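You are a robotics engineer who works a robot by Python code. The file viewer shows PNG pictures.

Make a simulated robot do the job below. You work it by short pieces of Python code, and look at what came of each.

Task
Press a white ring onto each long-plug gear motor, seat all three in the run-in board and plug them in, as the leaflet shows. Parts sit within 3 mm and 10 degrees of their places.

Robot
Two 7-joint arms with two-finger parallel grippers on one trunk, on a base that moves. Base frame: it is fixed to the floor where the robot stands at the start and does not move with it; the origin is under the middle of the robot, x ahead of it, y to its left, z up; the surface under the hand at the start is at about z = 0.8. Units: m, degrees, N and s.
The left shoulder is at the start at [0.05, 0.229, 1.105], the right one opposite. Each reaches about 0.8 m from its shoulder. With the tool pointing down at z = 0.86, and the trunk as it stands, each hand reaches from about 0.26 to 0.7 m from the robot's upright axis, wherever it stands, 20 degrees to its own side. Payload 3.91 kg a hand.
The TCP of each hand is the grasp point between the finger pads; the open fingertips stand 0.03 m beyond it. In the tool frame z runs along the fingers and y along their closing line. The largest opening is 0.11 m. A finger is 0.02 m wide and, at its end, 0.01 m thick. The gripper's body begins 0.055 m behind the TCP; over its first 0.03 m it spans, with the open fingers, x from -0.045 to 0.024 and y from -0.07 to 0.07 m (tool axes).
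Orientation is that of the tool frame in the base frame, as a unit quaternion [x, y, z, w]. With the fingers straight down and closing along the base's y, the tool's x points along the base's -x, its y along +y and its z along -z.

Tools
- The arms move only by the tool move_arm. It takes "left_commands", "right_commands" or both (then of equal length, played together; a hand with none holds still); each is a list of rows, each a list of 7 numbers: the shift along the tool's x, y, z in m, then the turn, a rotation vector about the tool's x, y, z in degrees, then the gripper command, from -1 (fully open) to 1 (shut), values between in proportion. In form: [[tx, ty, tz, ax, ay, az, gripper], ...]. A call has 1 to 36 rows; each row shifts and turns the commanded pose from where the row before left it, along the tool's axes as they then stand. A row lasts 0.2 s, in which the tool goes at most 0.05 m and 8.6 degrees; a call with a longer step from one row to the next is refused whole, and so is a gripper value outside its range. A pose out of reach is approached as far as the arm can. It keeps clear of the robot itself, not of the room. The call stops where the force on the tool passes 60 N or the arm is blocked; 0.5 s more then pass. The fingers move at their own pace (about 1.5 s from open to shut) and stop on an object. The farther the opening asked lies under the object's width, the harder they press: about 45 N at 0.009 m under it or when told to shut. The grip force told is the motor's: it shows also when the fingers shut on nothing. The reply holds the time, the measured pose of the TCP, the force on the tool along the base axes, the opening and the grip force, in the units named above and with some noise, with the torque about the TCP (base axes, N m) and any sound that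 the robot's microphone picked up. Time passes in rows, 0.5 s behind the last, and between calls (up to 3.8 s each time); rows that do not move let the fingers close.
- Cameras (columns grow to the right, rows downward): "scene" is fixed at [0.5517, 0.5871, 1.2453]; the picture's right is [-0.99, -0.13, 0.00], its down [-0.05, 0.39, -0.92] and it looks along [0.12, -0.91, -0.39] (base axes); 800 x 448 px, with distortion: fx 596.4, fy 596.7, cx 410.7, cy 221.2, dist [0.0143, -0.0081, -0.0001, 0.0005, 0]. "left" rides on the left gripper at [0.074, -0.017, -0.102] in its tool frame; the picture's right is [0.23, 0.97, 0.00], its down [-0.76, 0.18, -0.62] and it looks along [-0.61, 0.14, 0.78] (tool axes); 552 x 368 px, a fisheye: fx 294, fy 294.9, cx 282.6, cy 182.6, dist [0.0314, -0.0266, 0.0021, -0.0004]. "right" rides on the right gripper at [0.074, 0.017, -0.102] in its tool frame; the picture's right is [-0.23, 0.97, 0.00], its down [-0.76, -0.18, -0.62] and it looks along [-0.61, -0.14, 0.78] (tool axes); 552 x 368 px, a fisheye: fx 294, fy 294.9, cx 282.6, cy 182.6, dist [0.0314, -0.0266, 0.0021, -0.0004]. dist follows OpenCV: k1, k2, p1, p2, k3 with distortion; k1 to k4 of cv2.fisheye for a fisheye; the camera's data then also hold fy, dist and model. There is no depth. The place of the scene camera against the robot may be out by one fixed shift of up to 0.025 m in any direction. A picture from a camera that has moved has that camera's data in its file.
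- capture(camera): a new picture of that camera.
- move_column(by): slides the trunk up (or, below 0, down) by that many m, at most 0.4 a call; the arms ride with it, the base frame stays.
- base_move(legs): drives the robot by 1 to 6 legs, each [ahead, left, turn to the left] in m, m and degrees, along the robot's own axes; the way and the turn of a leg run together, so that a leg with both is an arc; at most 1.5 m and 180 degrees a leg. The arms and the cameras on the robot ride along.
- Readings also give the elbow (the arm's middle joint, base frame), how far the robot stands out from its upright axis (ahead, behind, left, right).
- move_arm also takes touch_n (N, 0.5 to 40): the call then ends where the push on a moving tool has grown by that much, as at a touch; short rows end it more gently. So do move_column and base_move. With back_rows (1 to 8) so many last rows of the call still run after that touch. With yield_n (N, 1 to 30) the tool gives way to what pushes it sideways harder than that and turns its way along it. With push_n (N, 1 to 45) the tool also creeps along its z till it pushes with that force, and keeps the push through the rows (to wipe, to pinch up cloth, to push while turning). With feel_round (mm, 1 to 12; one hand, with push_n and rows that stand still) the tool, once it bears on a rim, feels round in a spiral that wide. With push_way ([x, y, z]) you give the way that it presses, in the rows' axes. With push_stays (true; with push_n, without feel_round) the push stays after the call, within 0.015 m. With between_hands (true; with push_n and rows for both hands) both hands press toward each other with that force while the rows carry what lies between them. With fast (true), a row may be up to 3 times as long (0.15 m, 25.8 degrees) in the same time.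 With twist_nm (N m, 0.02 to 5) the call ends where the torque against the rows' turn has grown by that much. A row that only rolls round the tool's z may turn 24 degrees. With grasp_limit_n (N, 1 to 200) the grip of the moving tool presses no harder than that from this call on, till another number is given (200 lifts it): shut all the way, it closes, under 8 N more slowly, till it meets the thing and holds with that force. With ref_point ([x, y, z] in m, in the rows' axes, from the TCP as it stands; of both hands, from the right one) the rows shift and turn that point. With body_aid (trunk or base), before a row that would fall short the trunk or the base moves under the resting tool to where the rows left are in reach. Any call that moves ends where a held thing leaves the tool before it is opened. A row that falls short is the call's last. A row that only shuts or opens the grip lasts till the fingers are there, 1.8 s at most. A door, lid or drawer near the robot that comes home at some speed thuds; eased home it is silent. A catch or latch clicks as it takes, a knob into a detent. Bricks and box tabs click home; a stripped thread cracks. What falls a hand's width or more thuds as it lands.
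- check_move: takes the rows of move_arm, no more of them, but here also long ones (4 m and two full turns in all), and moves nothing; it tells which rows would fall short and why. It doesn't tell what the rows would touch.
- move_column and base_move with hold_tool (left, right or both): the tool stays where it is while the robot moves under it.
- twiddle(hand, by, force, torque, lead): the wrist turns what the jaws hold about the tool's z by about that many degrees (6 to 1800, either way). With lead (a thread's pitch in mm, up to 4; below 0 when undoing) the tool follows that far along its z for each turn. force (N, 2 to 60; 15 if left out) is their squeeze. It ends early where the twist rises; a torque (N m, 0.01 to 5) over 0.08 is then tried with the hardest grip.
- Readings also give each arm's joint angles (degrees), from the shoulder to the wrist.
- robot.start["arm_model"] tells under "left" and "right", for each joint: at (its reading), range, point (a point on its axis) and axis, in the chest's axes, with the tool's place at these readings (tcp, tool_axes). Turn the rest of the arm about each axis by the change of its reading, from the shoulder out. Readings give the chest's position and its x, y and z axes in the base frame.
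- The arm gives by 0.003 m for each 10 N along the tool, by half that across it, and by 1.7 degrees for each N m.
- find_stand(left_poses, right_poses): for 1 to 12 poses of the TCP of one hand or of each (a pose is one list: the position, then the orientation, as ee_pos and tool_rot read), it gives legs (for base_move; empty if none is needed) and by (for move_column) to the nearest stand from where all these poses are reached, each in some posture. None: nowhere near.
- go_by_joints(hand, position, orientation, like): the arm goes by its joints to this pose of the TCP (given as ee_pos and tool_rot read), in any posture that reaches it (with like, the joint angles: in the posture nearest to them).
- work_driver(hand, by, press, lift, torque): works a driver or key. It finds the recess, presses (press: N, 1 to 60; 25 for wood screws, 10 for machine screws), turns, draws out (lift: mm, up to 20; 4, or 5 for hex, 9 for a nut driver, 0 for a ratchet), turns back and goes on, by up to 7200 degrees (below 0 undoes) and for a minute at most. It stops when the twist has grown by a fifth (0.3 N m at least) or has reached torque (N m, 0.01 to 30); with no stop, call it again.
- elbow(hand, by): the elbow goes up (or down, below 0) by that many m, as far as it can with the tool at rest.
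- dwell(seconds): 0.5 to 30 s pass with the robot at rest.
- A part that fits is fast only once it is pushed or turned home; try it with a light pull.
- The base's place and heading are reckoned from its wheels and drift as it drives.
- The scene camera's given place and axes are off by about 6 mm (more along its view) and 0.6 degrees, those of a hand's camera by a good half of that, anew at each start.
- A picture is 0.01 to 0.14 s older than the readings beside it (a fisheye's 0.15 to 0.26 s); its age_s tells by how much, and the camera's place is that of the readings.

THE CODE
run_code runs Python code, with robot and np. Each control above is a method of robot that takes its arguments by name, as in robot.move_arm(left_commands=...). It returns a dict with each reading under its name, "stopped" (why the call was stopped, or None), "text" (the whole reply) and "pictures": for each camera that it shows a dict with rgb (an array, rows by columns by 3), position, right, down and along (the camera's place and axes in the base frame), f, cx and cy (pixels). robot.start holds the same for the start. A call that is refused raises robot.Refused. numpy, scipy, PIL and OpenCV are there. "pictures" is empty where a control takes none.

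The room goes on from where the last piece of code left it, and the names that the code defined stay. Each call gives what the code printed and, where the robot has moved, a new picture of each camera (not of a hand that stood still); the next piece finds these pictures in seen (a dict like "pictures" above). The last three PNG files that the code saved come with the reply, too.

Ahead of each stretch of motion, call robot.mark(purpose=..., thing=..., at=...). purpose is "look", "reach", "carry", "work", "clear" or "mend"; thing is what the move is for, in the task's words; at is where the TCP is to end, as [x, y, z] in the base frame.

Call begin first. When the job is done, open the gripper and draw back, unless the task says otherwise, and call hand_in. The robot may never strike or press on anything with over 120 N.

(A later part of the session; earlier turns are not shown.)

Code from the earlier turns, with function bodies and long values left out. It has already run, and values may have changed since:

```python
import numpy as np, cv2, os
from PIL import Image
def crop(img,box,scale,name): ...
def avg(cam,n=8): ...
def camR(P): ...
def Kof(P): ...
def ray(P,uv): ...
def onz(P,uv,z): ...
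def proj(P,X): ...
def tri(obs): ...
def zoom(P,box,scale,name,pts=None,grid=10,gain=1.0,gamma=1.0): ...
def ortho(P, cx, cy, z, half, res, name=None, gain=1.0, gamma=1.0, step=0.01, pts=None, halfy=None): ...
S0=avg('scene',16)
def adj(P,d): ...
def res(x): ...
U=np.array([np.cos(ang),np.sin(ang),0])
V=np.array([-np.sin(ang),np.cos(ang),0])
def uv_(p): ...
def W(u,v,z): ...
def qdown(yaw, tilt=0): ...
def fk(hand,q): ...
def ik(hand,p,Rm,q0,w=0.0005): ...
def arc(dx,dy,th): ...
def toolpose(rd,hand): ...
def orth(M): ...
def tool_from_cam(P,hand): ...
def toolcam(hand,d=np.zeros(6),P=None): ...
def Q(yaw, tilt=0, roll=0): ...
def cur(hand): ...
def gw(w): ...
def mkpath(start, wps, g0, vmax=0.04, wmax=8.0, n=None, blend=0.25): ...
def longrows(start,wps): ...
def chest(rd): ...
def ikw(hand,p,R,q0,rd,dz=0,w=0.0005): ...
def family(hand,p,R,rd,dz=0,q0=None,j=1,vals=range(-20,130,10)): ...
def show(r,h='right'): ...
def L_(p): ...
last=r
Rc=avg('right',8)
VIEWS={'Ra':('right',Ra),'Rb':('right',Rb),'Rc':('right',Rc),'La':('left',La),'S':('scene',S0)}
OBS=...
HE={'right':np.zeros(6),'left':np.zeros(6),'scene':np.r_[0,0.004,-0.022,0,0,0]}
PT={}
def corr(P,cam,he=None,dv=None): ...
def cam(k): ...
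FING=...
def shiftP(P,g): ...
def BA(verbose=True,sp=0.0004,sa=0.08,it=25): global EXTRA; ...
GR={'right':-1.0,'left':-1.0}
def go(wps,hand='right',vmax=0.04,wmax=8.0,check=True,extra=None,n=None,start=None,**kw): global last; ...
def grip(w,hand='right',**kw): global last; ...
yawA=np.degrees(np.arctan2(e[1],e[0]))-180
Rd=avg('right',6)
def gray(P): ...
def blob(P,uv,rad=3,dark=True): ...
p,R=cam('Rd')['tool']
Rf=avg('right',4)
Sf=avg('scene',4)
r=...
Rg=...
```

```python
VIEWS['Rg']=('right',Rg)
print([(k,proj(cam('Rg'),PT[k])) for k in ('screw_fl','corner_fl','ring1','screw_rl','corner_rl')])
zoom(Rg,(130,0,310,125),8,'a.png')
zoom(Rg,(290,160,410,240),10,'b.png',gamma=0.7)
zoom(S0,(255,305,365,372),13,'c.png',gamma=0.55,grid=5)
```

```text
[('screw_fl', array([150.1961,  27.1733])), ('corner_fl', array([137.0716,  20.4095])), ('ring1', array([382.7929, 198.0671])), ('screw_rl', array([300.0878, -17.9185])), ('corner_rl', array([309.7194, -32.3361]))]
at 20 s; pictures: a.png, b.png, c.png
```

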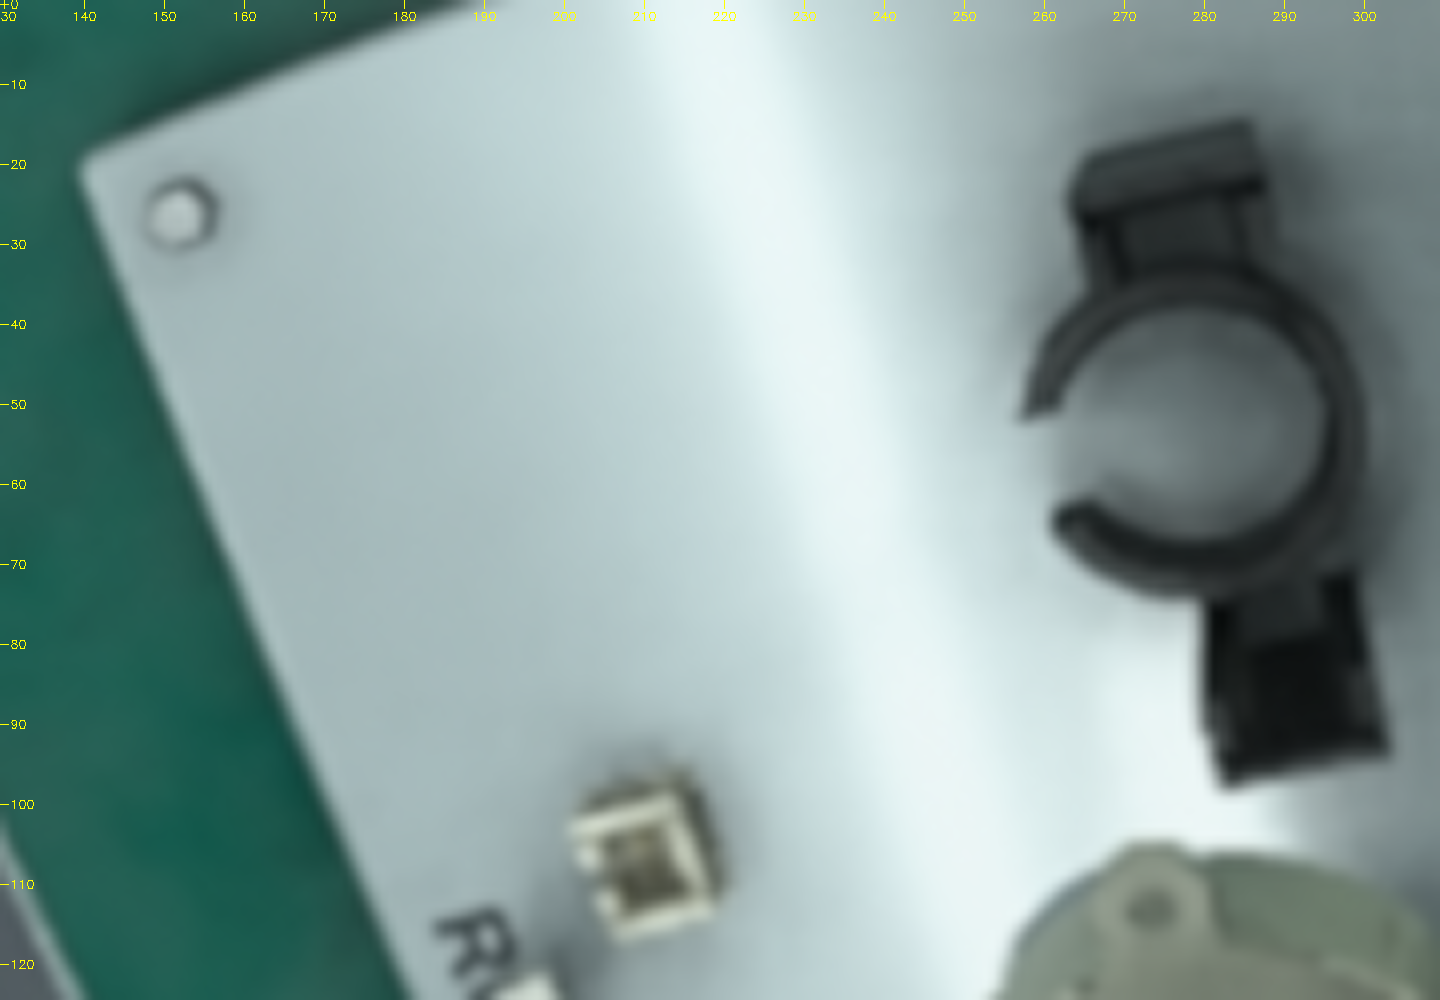

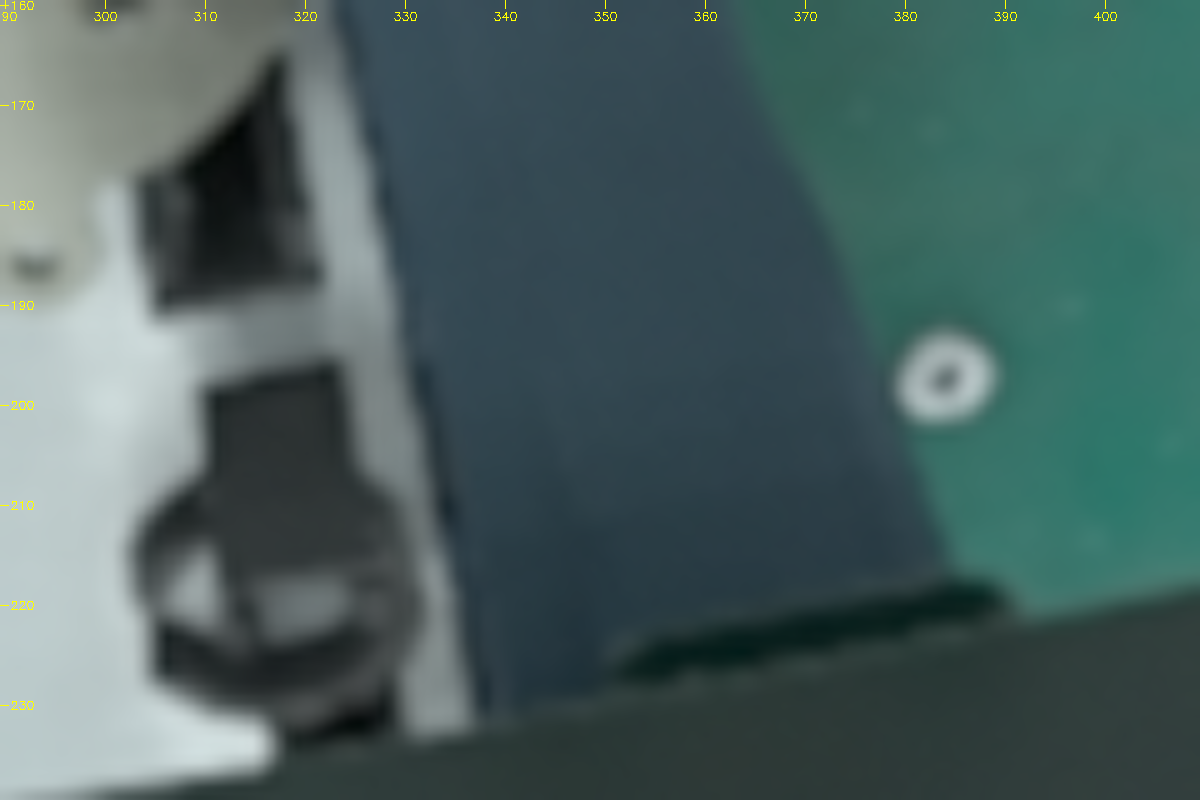

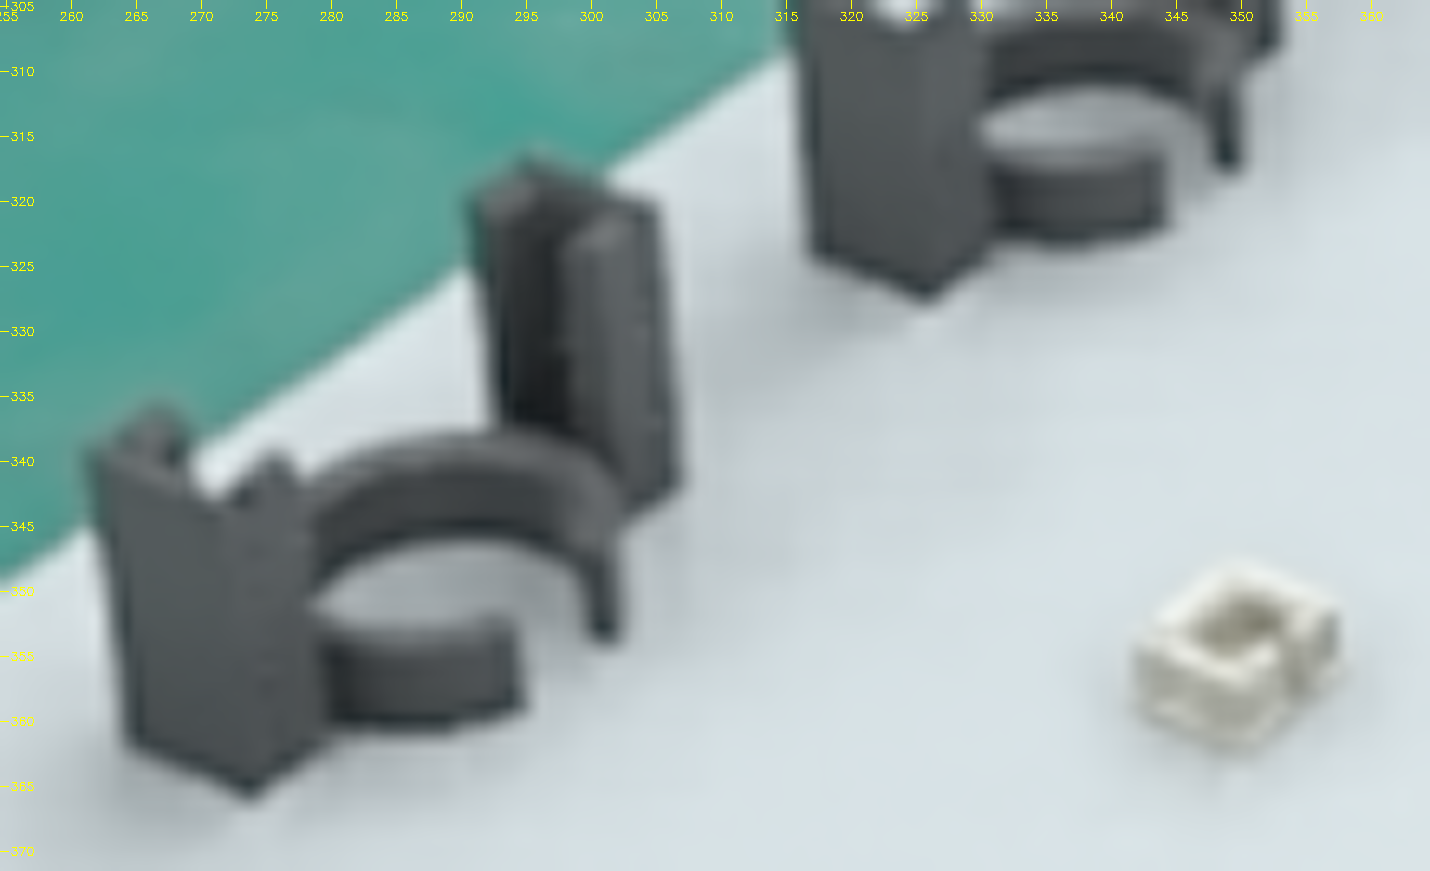

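```python
OBS['screw_fl']['Rg']=(152,26.7);OBS['corner_fl']['Rg']=(139,19.7);OBS['ring1']['Rg']=(384,197.3)
OBS['h1Rtf']={'Rg':(282.5,98),'S':(305.3,320)};OBS['h1Rtr']={'Rg':(303.3,93.8),'S':(295.5,316.3)}
OBS['h1Lbf']={'Rg':(265.5,19),'S':(273.8,366.2)};OBS['h1Lbr']={'Rg':(285.7,14.2),'S':(264,361.7)}
OBS['h2Rtf']={'Rg':(305.3,191.3),'S':(352.5,288)};OBS['h2Rtr']={'Rg':(321.7,188.3),'S':(343.5,284.5)}
OBS['h3Lbf']={'Rg':(309.7,198.2),'S':(368.5,296)};OBS['h3Lbr']={'Rg':(323.5,195.5),'S':(359.7,293)}
OBS['s1c']={'Rg':(210,107),'La':(365.3,28),'S':(349.8,352.8)}
VIEWS['Rf']=('right',Rf)
OBS['Be1']['Rf']=blob(Rf,(229,48),3);OBS['Be2']['Rf']=blob(Rf,(167.3,40),3);OBS['Bsh']['Rf']=blob(Rf,(192.5,58.6),2)
# the fully open gap is wider than its reading: keep only the part-open corners tied to the reading
FING['right']=[((1,1),.1125,(390.8,103.7)),((-1,1),.1125,(392.3,136.8)),((1,-1),.1125,(179.5,149.5)),((-1,-1),.1125,(192.8,176)),((1,1),.0524,(338.3,113.3)),((1,-1),.0524,(226.5,138)),((-1,-1),.0524,(236.7,167.5)),((1,1),.0334,(315.7,118)),((1,-1),.0334,(246.7,133))]
FING['left']=[(s,.1125,o) for s,w,o in FING['left']]
BA(sp=0.0006,sa=0.1)
for k in PT:
    if k[0] in 'hsc': print(k,uv_(PT[k]))
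def bortho(P,u,v,z,half,res,name=None,gain=1.0,gamma=1.0,step=0.005,halfv=None,draw=None):
    halfv=halfv or half; nx=int(2*half/res); ny=int(2*halfv/res)
    us=u+half-(np.arange(nx)+.5)*res; vs=v+halfv-(np.arange(ny)+.5)*res
    UU,VV=np.meshgrid(us,vs,indexing='ij'); X=UU.reshape(-1,1)*U+VV.reshape(-1,1)*V+[0,0,z]
    m=proj(P,X).reshape(nx,ny,2).astype(np.float32)
    c=cv2.remap(P.get('rgbf',P['rgb']).astype(np.float32),m[...,0],m[...,1],cv2.INTER_CUBIC)
    c=np.clip(255*(np.clip(c*gain,0,255)/255)**gamma,0,255).astype(np.uint8).copy()
    for x in np.arange(np.ceil((u-half)/step)*step,u+half,step):
        Y=int((u+half-x)/res); cv2.line(c,(0,Y),(8,Y),(255,255,0),1); cv2.putText(c,'%.0f'%(x*1000),(10,Y+4),0,0.4,(255,255,0),1)
    for y in np.arange(np.ceil((v-halfv)/step)*step,v+halfv,step):
        X=int((v+halfv-y)/res); cv2.line(c,(X,0),(X,8),(255,255,0),1); cv2.putText(c,'%.0f'%(y*1000),(X-12,20),0,0.4,(255,255,0),1)
    for pl in (draw or []):
        pl=np.array(pl); q=np.c_[(v+halfv-pl[:,1])/res-.5,(u+half-pl[:,0])/res-.5]
        cv2.polylines(c,[np.round(q*16).astype(np.int32)],False,(255,0,255),1,cv2.LINE_AA,4)
    if name: Image.fromarray(c).save(name)
    return c
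bortho(cam('Rg'),0.688,0.355,0.820,0.022,0.00006,'a.png',gamma=0.6,halfv=0.045)
bortho(cam('Rg'),0.688,0.355,0.842,0.022,0.00006,'b.png',gamma=0.5,halfv=0.045)
```

```text
cost 128.02970480168125 HE right [ 0.0005 -0.0015  0.0005 -0.4762  0.2194  0.1357] sd [0.0005 0.0003 0.001  0.0713 0.0932 0.083 ] 
left [ 0.0002 -0.0004 -0.0021  0.0095  0.1764  0.2478] scene [-0.0005 -0.0068 -0.018   0.4287 -0.2662  0.5122] extra [ 0.0092 -0.0019  0.3065  0.0096  0.0008  0.0303]
finger right [ 0.9  0.2  0.7 -0.2 -1.8 -0.2 -1.4  0.9 -4.8  1.   2.4 -1.4  3.7 -1.1 -1.  -0.1 -0.2 -0.5]
finger left [-0.5  0.2 -0.4 -0.7  0.1 -0.1  0.4  0.3]
Ra rms 0.15 [ 1.2   0.33  0.53  0.1  -0.17 -0.02] []
Rb rms 0.19 [-0.36 -0.44  0.01 -0.08  0.01  0.01] []
Rc rms 0.16 [-0.41 -0.24 -0.36 -0.05  0.07  0.27] []
La rms 0.15 [ 2.39  0.23  0.08 -0.03 -0.04 -0.03] []
S rms 0.17  []
R0 rms 0.46 [ 0.22  0.01 -0.18 -0.04  0.05 -0.05] [('corner_fr', array([1.4, 0.2]))]
L0 rms 0.24 [-0.21 -0.01 -0.39  0.01  0.07  0.01] [('box1', array([0.6, 0.3]))]
Rd rms 0.09 [-0.4   0.2  -0.01  0.03 -0.09 -0.05] []
Rg rms 0.11 [-0.18  0.05  0.32  0.06 -0.03 -0.04] []
Rf rms 0.06 [-0.74 -0.13  0.03 -0.    0.03 -0.  ] []
screw_rr [0.7184 0.1253 0.813 ]
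corner_rr [0.7284 0.1153 0.8111]
corner_rl [0.7256 0.4145 0.8134]
screw_rl [0.7164 0.4049 0.8145]
screw_fl [0.5969 0.4039 0.8148]
corner_fl [0.5872 0.4136 0.8129]
screw_fr [0.599  0.1245 0.8133]
corner_fr [0.5893 0.1151 0.811 ]
h1Rtf [0.6846 0.3272 0.8438]
h1Rtr [0.6999 0.3272 0.8436]
h1Lbf [0.6842 0.3824 0.8138]
h1Lbr [0.6996 0.3825 0.8137]
h2Rtf [0.6851 0.2368 0.8426]
h2Rtr [0.7   0.237 0.843]
h3Lbf [0.6858 0.2027 0.8137]
h3Lbr [0.7004 0.2031 0.8138]
s1c [0.6221 0.3247 0.82  ]
at 20 s; pictures: a.png, b.png
```

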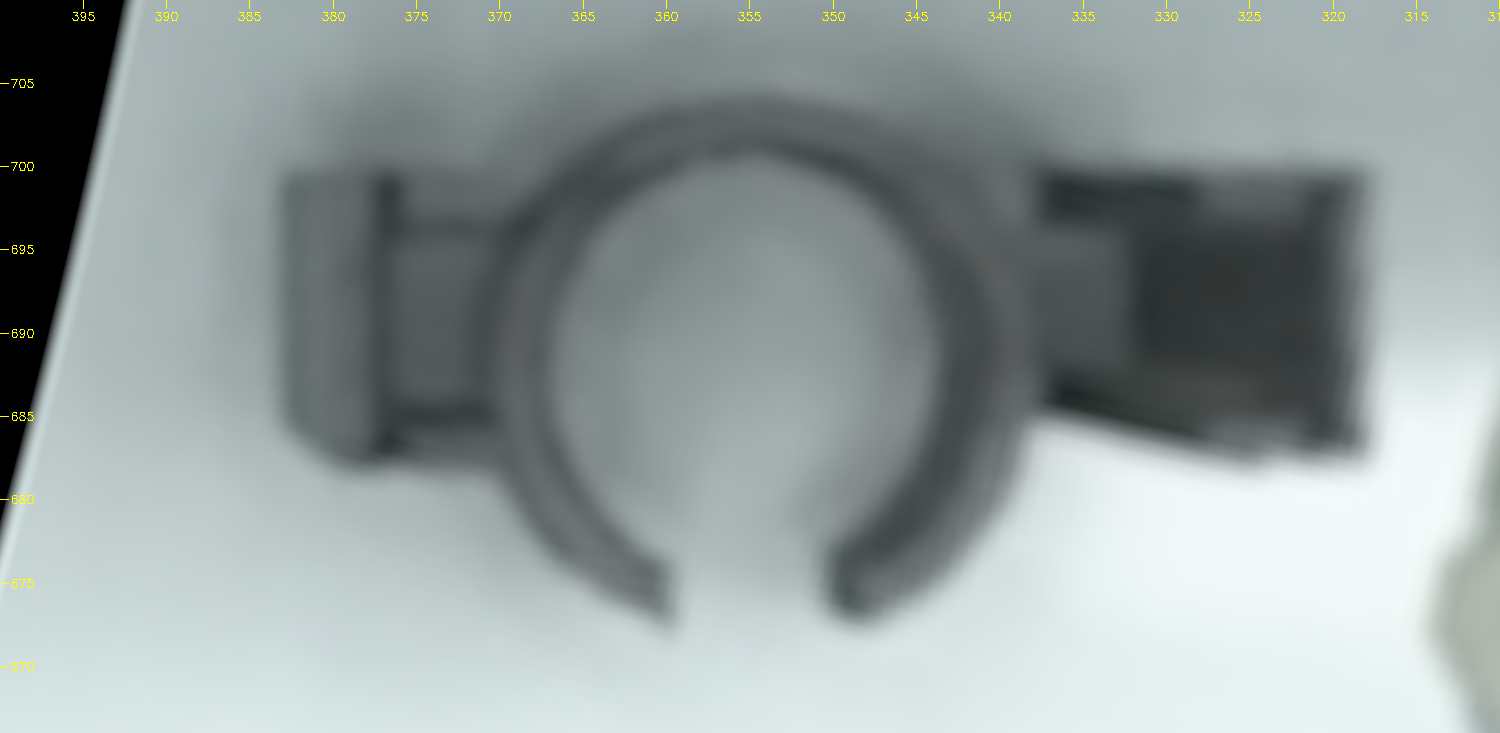

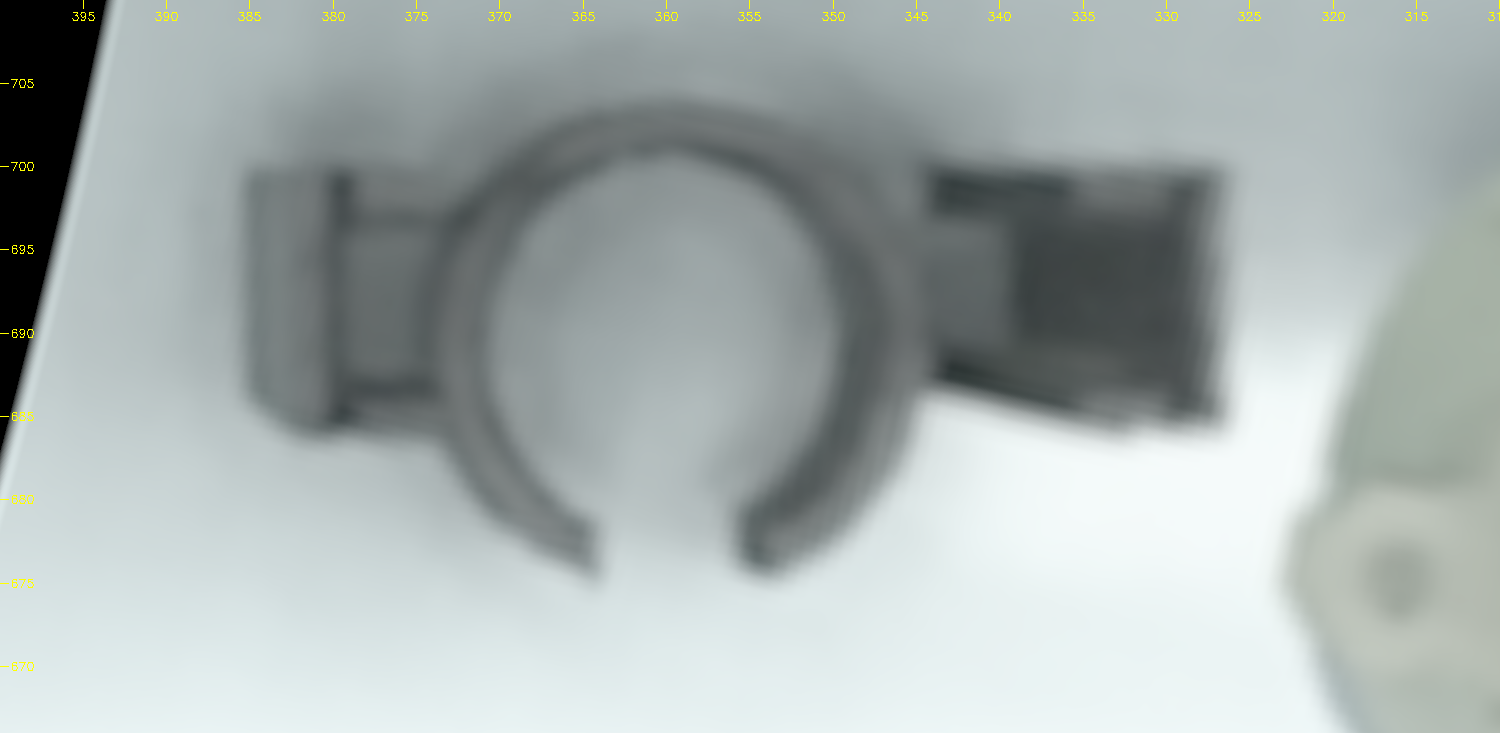

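```python
FING['right']=[((1,1),.11,(390.8,103.7)),((-1,1),.11,(392.3,136.8)),((1,-1),.11,(179.5,149.5)),((-1,-1),.11,(192.8,176)),((1,1),.0334,(315.7,118)),((1,-1),.0334,(246.7,133))]
FING['left']=[(s,.11,o) for s,w,o in FING['left']]
Rg2=avg('right',8); print(Rg2['position']-Rg['position'],Rg2['along']-Rg['along'],np.abs(Rg2['rgbf']-Rg['rgbf']).mean())
BA(sp=0.0006,sa=0.1,verbose=False)
EAR=0.0411
def inhand(P,e1,e2):
    TC=toolcam('right',HE['right']); d=ray(TC,[e1,e2]); o=TC['position']
    def pts(z): return o+d*((z-o[2])/d[:,2])[:,None]
    a=pts(0.015); s=np.linalg.norm(a[0]-a[1]); z=o[2]+(0.015-o[2])*EAR/s; a=pts(z)
    e=a[0]-a[1]; return a.mean(0),np.degrees(np.arctan2(e[1],e[0]))
print('ear spacing',np.linalg.norm(PT['Be1']-PT['Be2']),np.linalg.norm(PT['Ae1']-PT['Ae2']))
e1=blob(Rg2,(273.4,113.1),4);e2=blob(Rf,(293.3,185.7),3);print(e1,e2,blob(Rg2,(293.1,186),3))
mh,ma=inhand(Rg2,e1,e2);print(mh,ma)
p,R=cam('Rd')['tool']; print('before grip',[R.T@(PT[k]-p) for k in('Ae1','Ae2','Ash')])
H1=(PT['h1Rtf']+PT['h1Rtr']+PT['h1Lbf']+PT['h1Lbr'])/4;print('H1',uv_(H1),[uv_(PT[k]) for k in('h1Rtf','h1Rtr','h1Lbf','h1Lbr')])
print('plug',uv_(tri([(cam('Rg'),(195,126)),(cam('S'),(368,351))])[0]),'tool',uv_(cam('Rg')['tool'][0]))
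print('edge',uv_(onz(cam('Rg'),[(95,25),(110,80),(140,130)],0.802)[0]),uv_(onz(cam('Rg'),(130,103),0.802)))
```

```text
[0. 0. 0.] [0. 0. 0.] 1.4219601
cost 83.04977194905055 HE right [-0.0008 -0.002   0.0014 -0.4918  0.3358  0.1438] sd [0.0004 0.0003 0.0009 0.0718 0.0937 0.0823] 
left [-0.0015  0.0004 -0.      0.1037  0.2615  0.3147] scene [-0.     -0.0087 -0.0191  0.4673 -0.2258  0.4722] extra [ 0.0088 -0.0018  0.2519  0.0094  0.0007  0.0296]
ear spacing 0.04093666131018937 0.04118896367003589
(np.float64(273.5), np.float64(113.5)) (np.float64(293.18), np.float64(185.71)) (np.float64(292.98), np.float64(186.44))
[ 0.0013 -0.0002  0.0171] 0.11762097982303628
before grip [array([0.0223, 0.0004, 0.0154]), array([-0.0189,  0.0005,  0.0158]), array([0.0013, 0.0085, 0.0076])]
H1 [0.6917 0.354  0.8279] [array([0.6842, 0.3265, 0.843 ]), array([0.6995, 0.3264, 0.8428]), array([0.6838, 0.3815, 0.813 ]), array([0.6992, 0.3816, 0.813 ])]
plug [0.6042 0.3124 0.8221] tool [0.6861 0.3306 0.9432]
edge [0.5388 0.4268 0.802 ] [0.5411 0.3447 0.802 ]
at 20 s; pictures: none, as the robot has not moved
```

```python
robot.mark(purpose='carry',thing='long-plug gear motor',at=L_(W(0.6917,0.3523,0.8546)))
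r=go([(W(0.652,0.345,0.94),Q(-89.7),1),(W(0.652,0.352,0.918),Q(-89.7),1),(W(0.678,0.3523,0.893),Q(-89.7),1),(W(0.6917,0.3523,0.883),Q(-89.7),1)],vmax=0.014)
```

```text
{'stopped': None, 'right_ee_pos': [0.7759, 0.0327, 0.8819], 'right_force': [-0.6, 0.0, -0.6], 'right_moment': [0.02, 0.0, 0.0], 'right_gripper_width': 0.0334, 'right_grip_force': 44.5, 'right_joint angles': [67.5, -2.8, -90.2, 82.8, -112.5, 88.3, -3.2]}
[] [("right joints allow a turn about the tool's z of", [200.0, -170.0])]
rows 11 at [0.6931 0.3536 0.881 ] err mm [ 1.4098  1.3479 -1.9813] deg [-0.2939 -0.1153  0.1173]
at 23 s; pictures: scene, right
```

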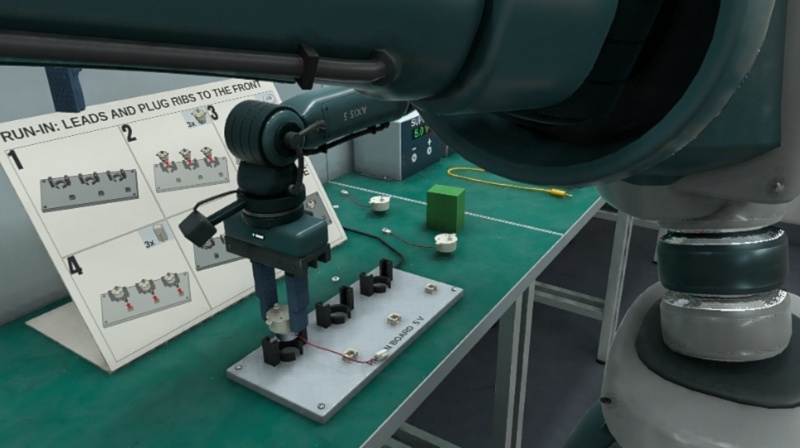

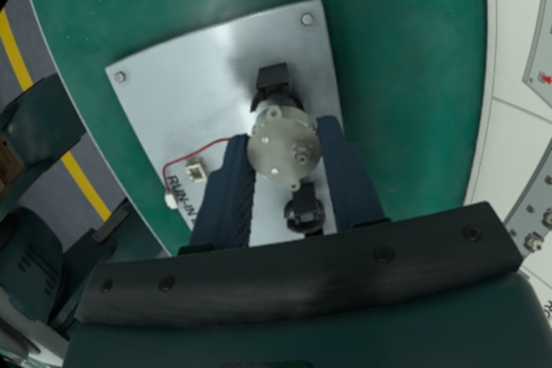

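```python
Rh=avg('right',8);Sh=avg('scene',8)
zoom(Sh,(250,290,420,400),9,'a.png');zoom(Rh,(100,40,340,240),6,'b.png',gamma=0.7)
zoom(Rh,(230,0,350,140),10,'c.png',gamma=0.5)
```

```text
at 23 s; pictures: a.png, b.png, c.png
```

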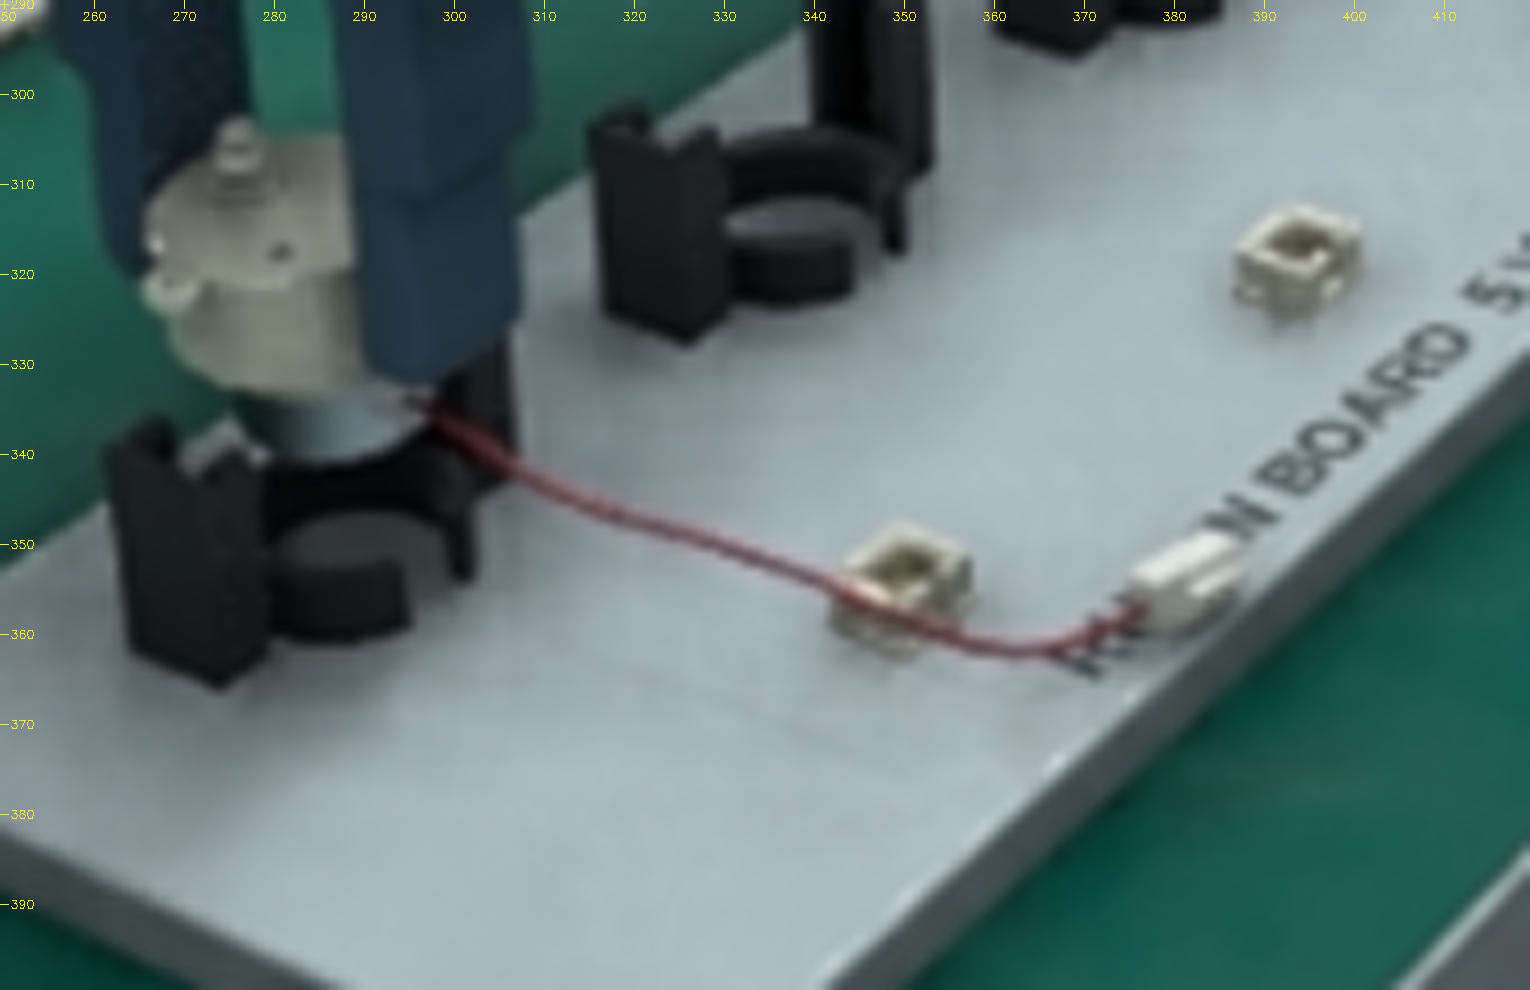

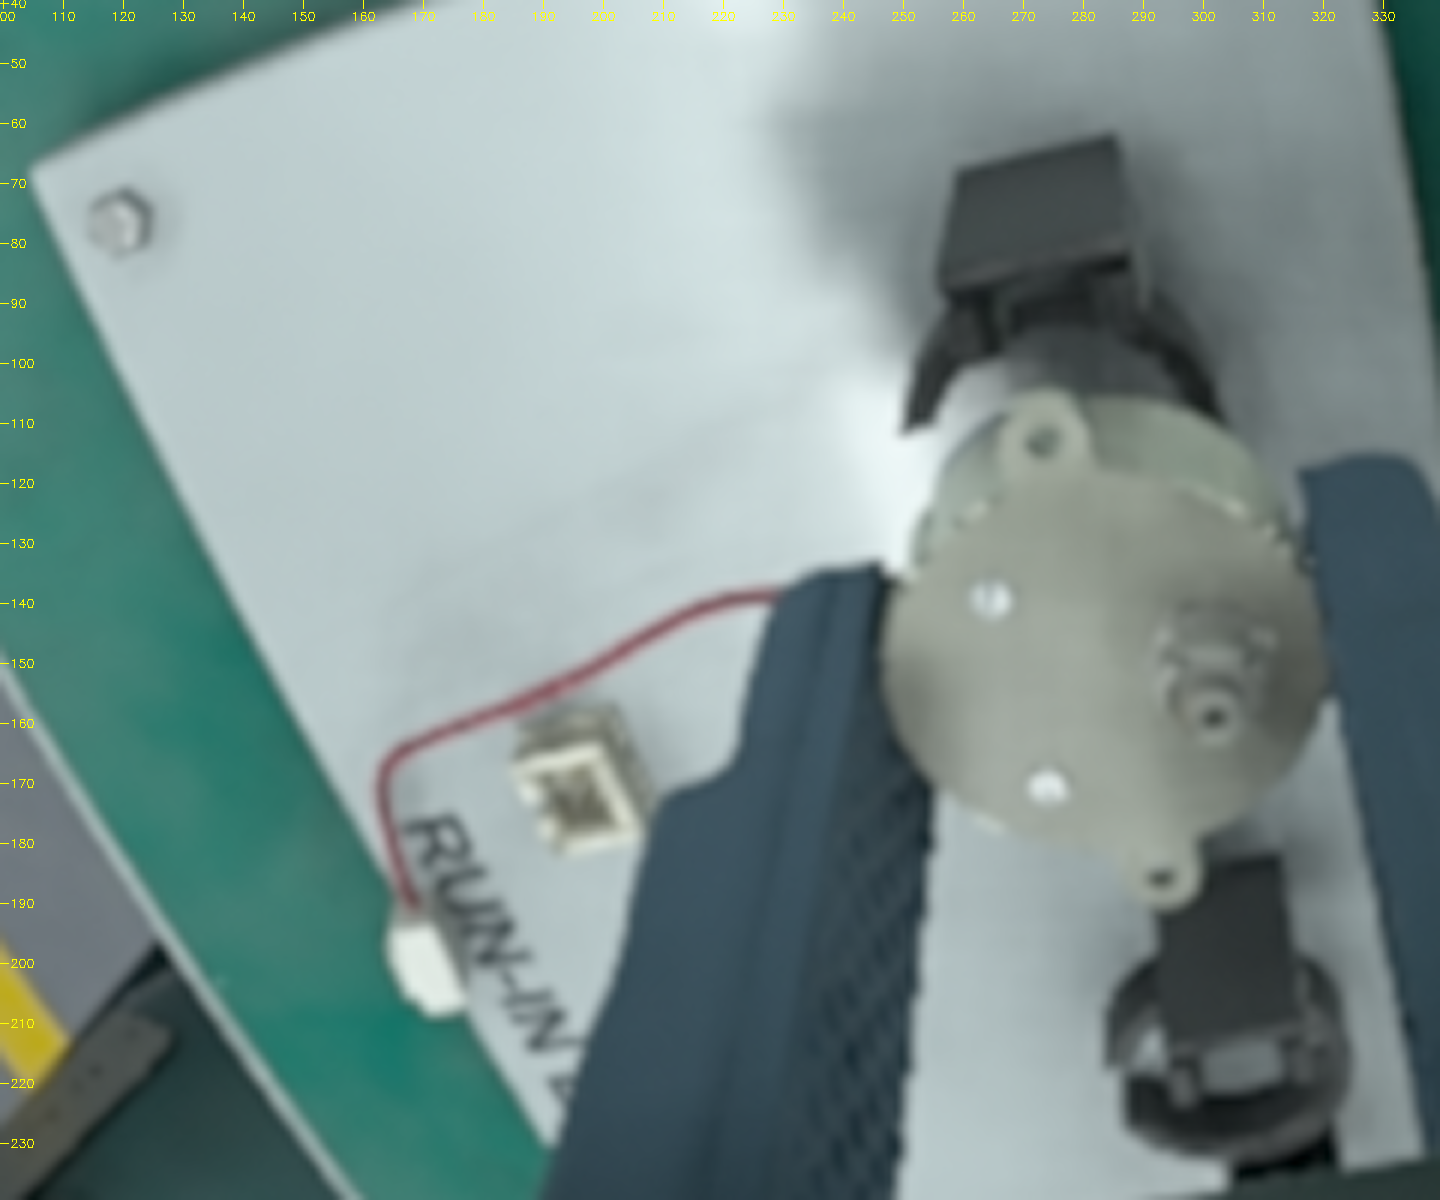

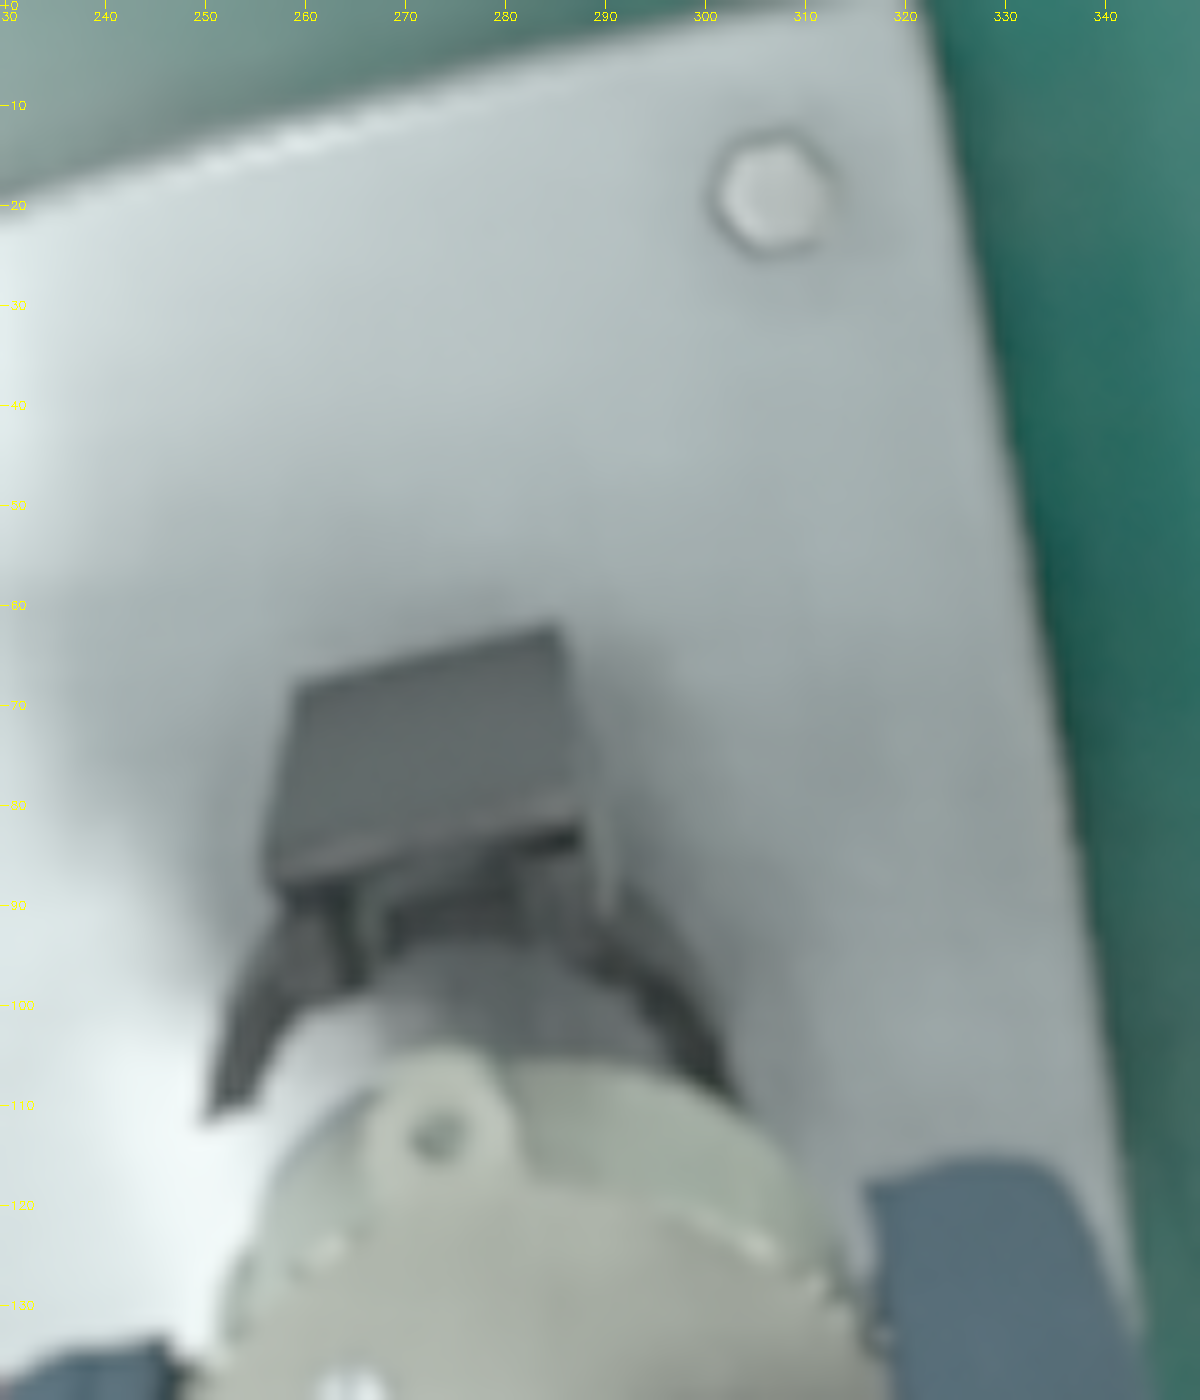

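```python
VIEWS['Rh']=('right',Rh)
OBS['screw_fl']['Rh']=(119.3,76.7);OBS['corner_fl']['Rh']=(104,67.7);OBS['screw_rl']['Rh']=(306.8,19)
OBS['h1Lbf']['Rh']=(259,67.8);OBS['h1Lbr']['Rh']=(285.4,61.8);OBS['s1c']['Rh']=(196,172.7)
OBS['h1Ltf']={'Rh':(255.5,86),'S':(271,343)};OBS['h1Ltr']={'Rh':(289,78.3),'S':(261,339)}
OBS['h2Lbr']={'Rh':(313,181.7),'S':(316.7,324.3)}
BA(sp=0.0006,sa=0.1)
for k in PT:
    if k[0] in 'hs': print(k,uv_(PT[k]))
C=cam('Rh');p,R=C['tool']
for nm,a,b in (('rear',(168.5,191),(376.5,357.5)),('centre',(170.5,199.5),(381.5,354.5)),('top rear',(168.5,193.5),(376.5,354)),('top tip',(173.5,208.5),(385,349))):
    X,e=tri([(C,a),(cam('S'),b)]);print(nm,uv_(X),e)
e1=blob(Rh,(273.4,113.1),4);e2=blob(Rh,(293.1,186),3);print(e1,e2,inhand(Rh,e1,e2))
mh=np.array([0.0017,0.0,0.0156]);print('motor',uv_(p+R@mh),'tool x',uv_(R[:,0]),'z',uv_(R[:,2]))
print('ear via scene',uv_(tri([(C,e1),(cam('S'),(268.5,321.5))])[0]),uv_(p+R@(mh+[EAR/2,0,0])), 'shaft',uv_(tri([(C,(301.5,159)),(cam('S'),(276,304))])[0]))
H1=(PT['h1Rtf']+PT['h1Rtr']+PT['h1Ltf']+PT['h1Ltr'])/4;print('H1',uv_(H1))
```

```text
cost 92.09589891857306 HE right [-0.0007 -0.0019  0.0014 -0.4879  0.3292  0.1902] sd [0.0004 0.0003 0.0009 0.0699 0.09   0.0789] 
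left [-0.0014  0.0004 -0.      0.0915  0.2388  0.3497] scene [ 0.0009 -0.0072 -0.0194  0.4342 -0.2375  0.4116] extra [ 0.0086 -0.0015  0.2521  0.0094  0.0007  0.0296]
finger right [ 0.   0.4 -0.1 -0.1 -0.3 -0.3 -0.   0.6 -0.5 -0.   0.  -0.3]
finger left [-0.2  0.4 -0.  -0.6 -0.2 -0.3  0.1  0.2]
Ra rms 0.14 [ 0.61  0.76  0.43  0.15 -0.12 -0.03] []
Rb rms 0.19 [-0.61 -0.03 -0.13 -0.05  0.06 -0.  ] []
Rc rms 0.16 [-0.09 -0.59 -0.53 -0.06  0.09  0.27] []
La rms 0.15 [ 1.29  0.43  0.58  0.   -0.02 -0.04] []
S rms 0.16  []
R0 rms 0.45 [ 0.23  0.13 -0.16 -0.03  0.05 -0.03] [('corner_fr', array([1.4, 0.2]))]
L0 rms 0.23 [-0.22 -0.13 -0.28 -0.02  0.06 -0.01] [('box1', array([0.6, 0.3]))]
Rd rms 0.09 [ 0.07 -0.17 -0.21  0.03 -0.07 -0.05] []
Rg rms 0.17 [ 0.38  0.42  0.05  0.02 -0.07 -0.07] []
Rf rms 0.06 [-0.36 -0.39 -0.09 -0.02  0.02 -0.01] []
Rh rms 0.12 [-1.3  -0.36  0.41  0.02  0.06  0.02] []
screw_rr [0.7181 0.1253 0.8119]
screw_rl [0.7167 0.4045 0.8133]
screw_fl [0.5972 0.4039 0.8136]
screw_fr [0.5988 0.1245 0.8121]
h1Rtf [0.6846 0.327  0.8425]
h1Rtr [0.7    0.3269 0.8424]
h1Lbf [0.6842 0.3823 0.8127]
h1Lbr [0.6997 0.3823 0.8125]
h2Rtf [0.6851 0.2367 0.8413]
h2Rtr [0.6999 0.2369 0.8418]
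h3Lbf [0.6857 0.2027 0.8124]
h3Lbr [0.7003 0.2031 0.8126]
s1c [0.6224 0.3244 0.8189]
h1Ltf [0.6842 0.382  0.8437]
h1Ltr [0.7008 0.3815 0.8422]
h2Lbr [0.7004 0.2916 0.8115]
rear [0.5933 0.3126 0.817 ] [array([ 0. , -0.4]), array([ 0.1, -0.2])]
centre [0.5914 0.3051 0.8175] [array([ 0. , -0.8]), array([ 0.3, -0.5])]
top rear [0.594  0.312  0.8204] [array([-0. ,  0.5]), array([-0.2,  0.3])]
top tip [0.5915 0.2981 0.8206] [array([-0. , -0.6]), array([ 0.2, -0.4])]
(np.float64(273.1), np.float64(113.62)) (np.float64(293.14), np.float64(185.96)) (array([ 0.0015, -0.0003,  0.0167]), np.float64(-0.014590332596522908))
motor [0.692  0.3544 0.8659] tool x [-0.0081  1.     -0.0035] z [ 0.0027 -0.0034 -1.    ]
ear via scene [0.6918 0.3753 0.865 ] [0.6919 0.375  0.8658] shaft [0.6997 0.355  0.8739]
H1 [0.6924 0.3544 0.8427]
at 23 s; pictures: none, as the robot has not moved
```

```python
def rel(steps,hand='right',g=None,**kw):
    # steps: list of bench-frame shifts (m); orientation is kept
    global last
    p,R=cur(hand); g=GR[hand] if g is None else g
    gs=g if isinstance(g,list) else [g]*len(steps)
    rows=[L_(np.r_[R.inv().apply(W(*s)),0,0,0,gg]) for s,gg in zip(steps,gs)]
    r=robot.move_arm(**{hand+'_commands':rows},**kw);last=r;GR[hand]=gs[-1];show(r,hand)
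    p2,R2=cur(hand);print('at',uv_(p2),'moved mm',uv_(p2-p)*1000,'deg',np.degrees((R2*R.inv()).as_rotvec()))
    return r
robot.mark(purpose='work',thing='long-plug gear motor',at=L_(W(0.6922,0.3528,0.8546)))
r=rel([(0.0002,0,-0.004)]+[(0,0,-0.004)]*3+[(0,0,-0.002)]*8,touch_n=8)
print(r['text'])
```

```text
{'stopped': "stopped in row 12 (right hand): the force on the tool changed by as much as was asked; the commanded pose now lies on the row's line, as far along as the tool got", 'right_ee_pos': [0.777, 0.0322, 0.8562], 'right_force': [-0.9, -1.2, 0.4], 'right_moment': [0.01, 0.03, 0.03], 'right_gripper_width': 0.0334, 'right_grip_force': 45.2, 'right_joint angles': [65.6, -3.1, -92.1, 80.5, -114.1, 85.6, -4.3]}
[] [("right joints allow a turn about the tool's z of", [200.0, -170.0]), ('stopped in row 12 (right hand)', "the force on the tool changed by as much as was asked; the commanded pose now lies on the row's line, as far along as the tool got")]
at [0.6917 0.3538 0.8566] moved mm [ -1.3409   0.1651 -24.4785] deg [-0.0287  0.1132  0.048 ]
time_s: 25.7
left_ee_pos: [0.8766, 0.2347, 1.1527]
left_tool_rot: [0.043, 0.999, 0.001, -0.001]
left_force: [-0.5, -0.3, 0.3]
left_moment: [-0.04, 0.02, -0.01]
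left_gripper_width: 0.11
left_grip_force: 0.0
left_joint angles: [107.0, 69.4, -84.0, 111.3, -75.8, 108.2, -116.9]
left_elbow: [0.7538, 0.4875, 1.2449]
right_ee_pos: [0.777, 0.0322, 0.8562]
right_tool_rot: [0.839, 0.543, 0.0, 0.002]
right_force: [-0.9, -1.2, 0.4]
right_moment: [0.01, 0.03, 0.03]
right_gripper_width: 0.0334
right_grip_force: 45.2
right_joint angles: [65.6, -3.1, -92.1, 80.5, -114.1, 85.6, -4.3]
right_elbow: [0.6168, -0.2217, 1.0786]
right joints allow a turn about the tool's z of: [200.0, -170.0]
trunk travel left (down, up): [-0.427, 0.076]
robot x, y, heading: [0.3915, 0.0881, -23.5]
stands out: [0.436, 0.295, 0.576, 0.295]
chest position: [0.391, 0.0885, 1.2062]
chest axes: [[0.9171, -0.3987, 0.0002], [0.3987, 0.9171, 0.0001], [-0.0002, 0.0, 1.0]]
stopped in row 12 (right hand): the force on the tool changed by as much as was asked; the commanded pose now lies on the row's line, as far along as the tool got
at 26 s; pictures: scene, right
```

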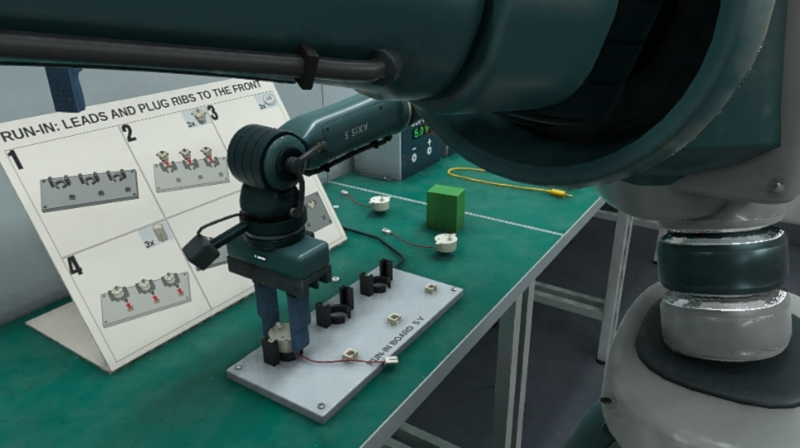

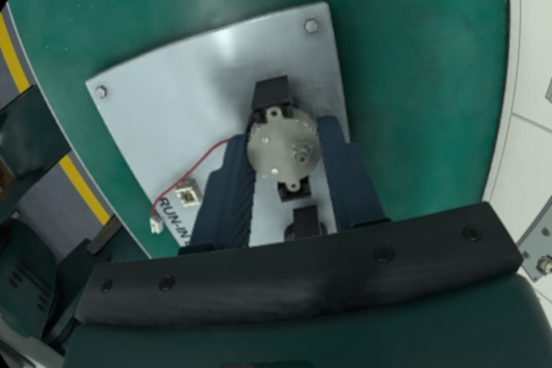

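```python
Ri=avg('right',4)
r=rel([(0,0,0)]*6,push_n=18)
print([l for l in r['text'].split('\n') if not l.startswith(('left','chest','stands','robot','trunk'))])
```

```text
{'stopped': None, 'right_ee_pos': [0.777, 0.0322, 0.856], 'right_force': [-2.6, -3.0, 17.7], 'right_moment': [0.01, 0.16, 0.01], 'right_gripper_width': 0.0334, 'right_grip_force': 44.5, 'right_joint angles': [65.5, -3.2, -92.1, 80.2, -114.1, 85.5, -4.6]}
[] [('left_mean force', [0.02, -0.13, -0.02]), ('right_mean force', [-2.31, -3.06, 15.29]), ("right joints allow a turn about the tool's z of", [200.0, -170.0])]
at [0.6917 0.3539 0.8564] moved mm [-0.0349  0.0473 -0.2351] deg [ 0.1081 -0.0248  0.0416]
['time_s: 28.3', 'right_ee_pos: [0.777, 0.0322, 0.856]', 'right_tool_rot: [0.839, 0.543, 0.0, 0.001]', 'right_force: [-2.6, -3.0, 17.7]', 'right_mean force: [-2.31, -3.06, 15.29]', 'right_moment: [0.01, 0.16, 0.01]', 'right_gripper_width: 0.0334', 'right_grip_force: 44.5', 'right_joint angles: [65.5, -3.2, -92.1, 80.2, -114.1, 85.5, -4.6]', 'right_elbow: [0.6168, -0.2217, 1.0786]', "right joints allow a turn about the tool's z of: [200.0, -170.0]"]
at 28 s; pictures: scene
```

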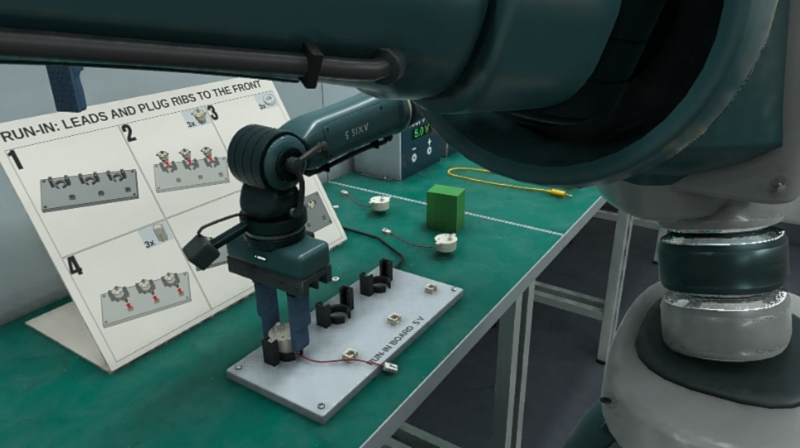

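```python
Ri=avg('right',8);Si=avg('scene',8)
zoom(Si,(250,300,420,400),9,'a.png',gamma=0.7);zoom(Ri,(110,60,350,250),6,'b.png',gamma=0.7)
zoom(S0,(300,395,345,430),20,'c.png',grid=2)
Sc=cam('S')
for z in (0.012,0.010,0.008): print(z,proj(Sc,PT['corner_fl']-[0,0,z]),proj(cam('Rd'),PT['corner_fr']-[0,0,z]),proj(cam('Rc'),PT['corner_rr']-[0,0,z]))
for k in ('corner_fl','corner_fr','corner_rr','corner_rl','ring1','plA1','Ae1','Be1'):print(k,uv_(PT[k]))
```

```text
0.012 [322.8753 425.43  ] [ 57.798 199.144] [56.6121 21.7019]
0.01 [322.7489 423.8663] [ 56.6341 200.7587] [55.216  22.2011]
0.008 [322.6222 422.2984] [ 55.4648 202.3897] [53.8061 22.7094]
corner_fl [0.5876 0.4135 0.8116]
corner_fr [0.5891 0.1151 0.8098]
corner_rr [0.7281 0.1152 0.81  ]
corner_rl [0.7258 0.4141 0.8121]
ring1 [0.7677 0.1745 0.802 ]
plA1 [0.6211 0.0494 0.804 ]
Ae1 [ 0.6641 -0.0646  0.8272]
Be1 [ 0.6703 -0.0038  0.8272]
at 28 s; pictures: a.png, b.png, c.png
```

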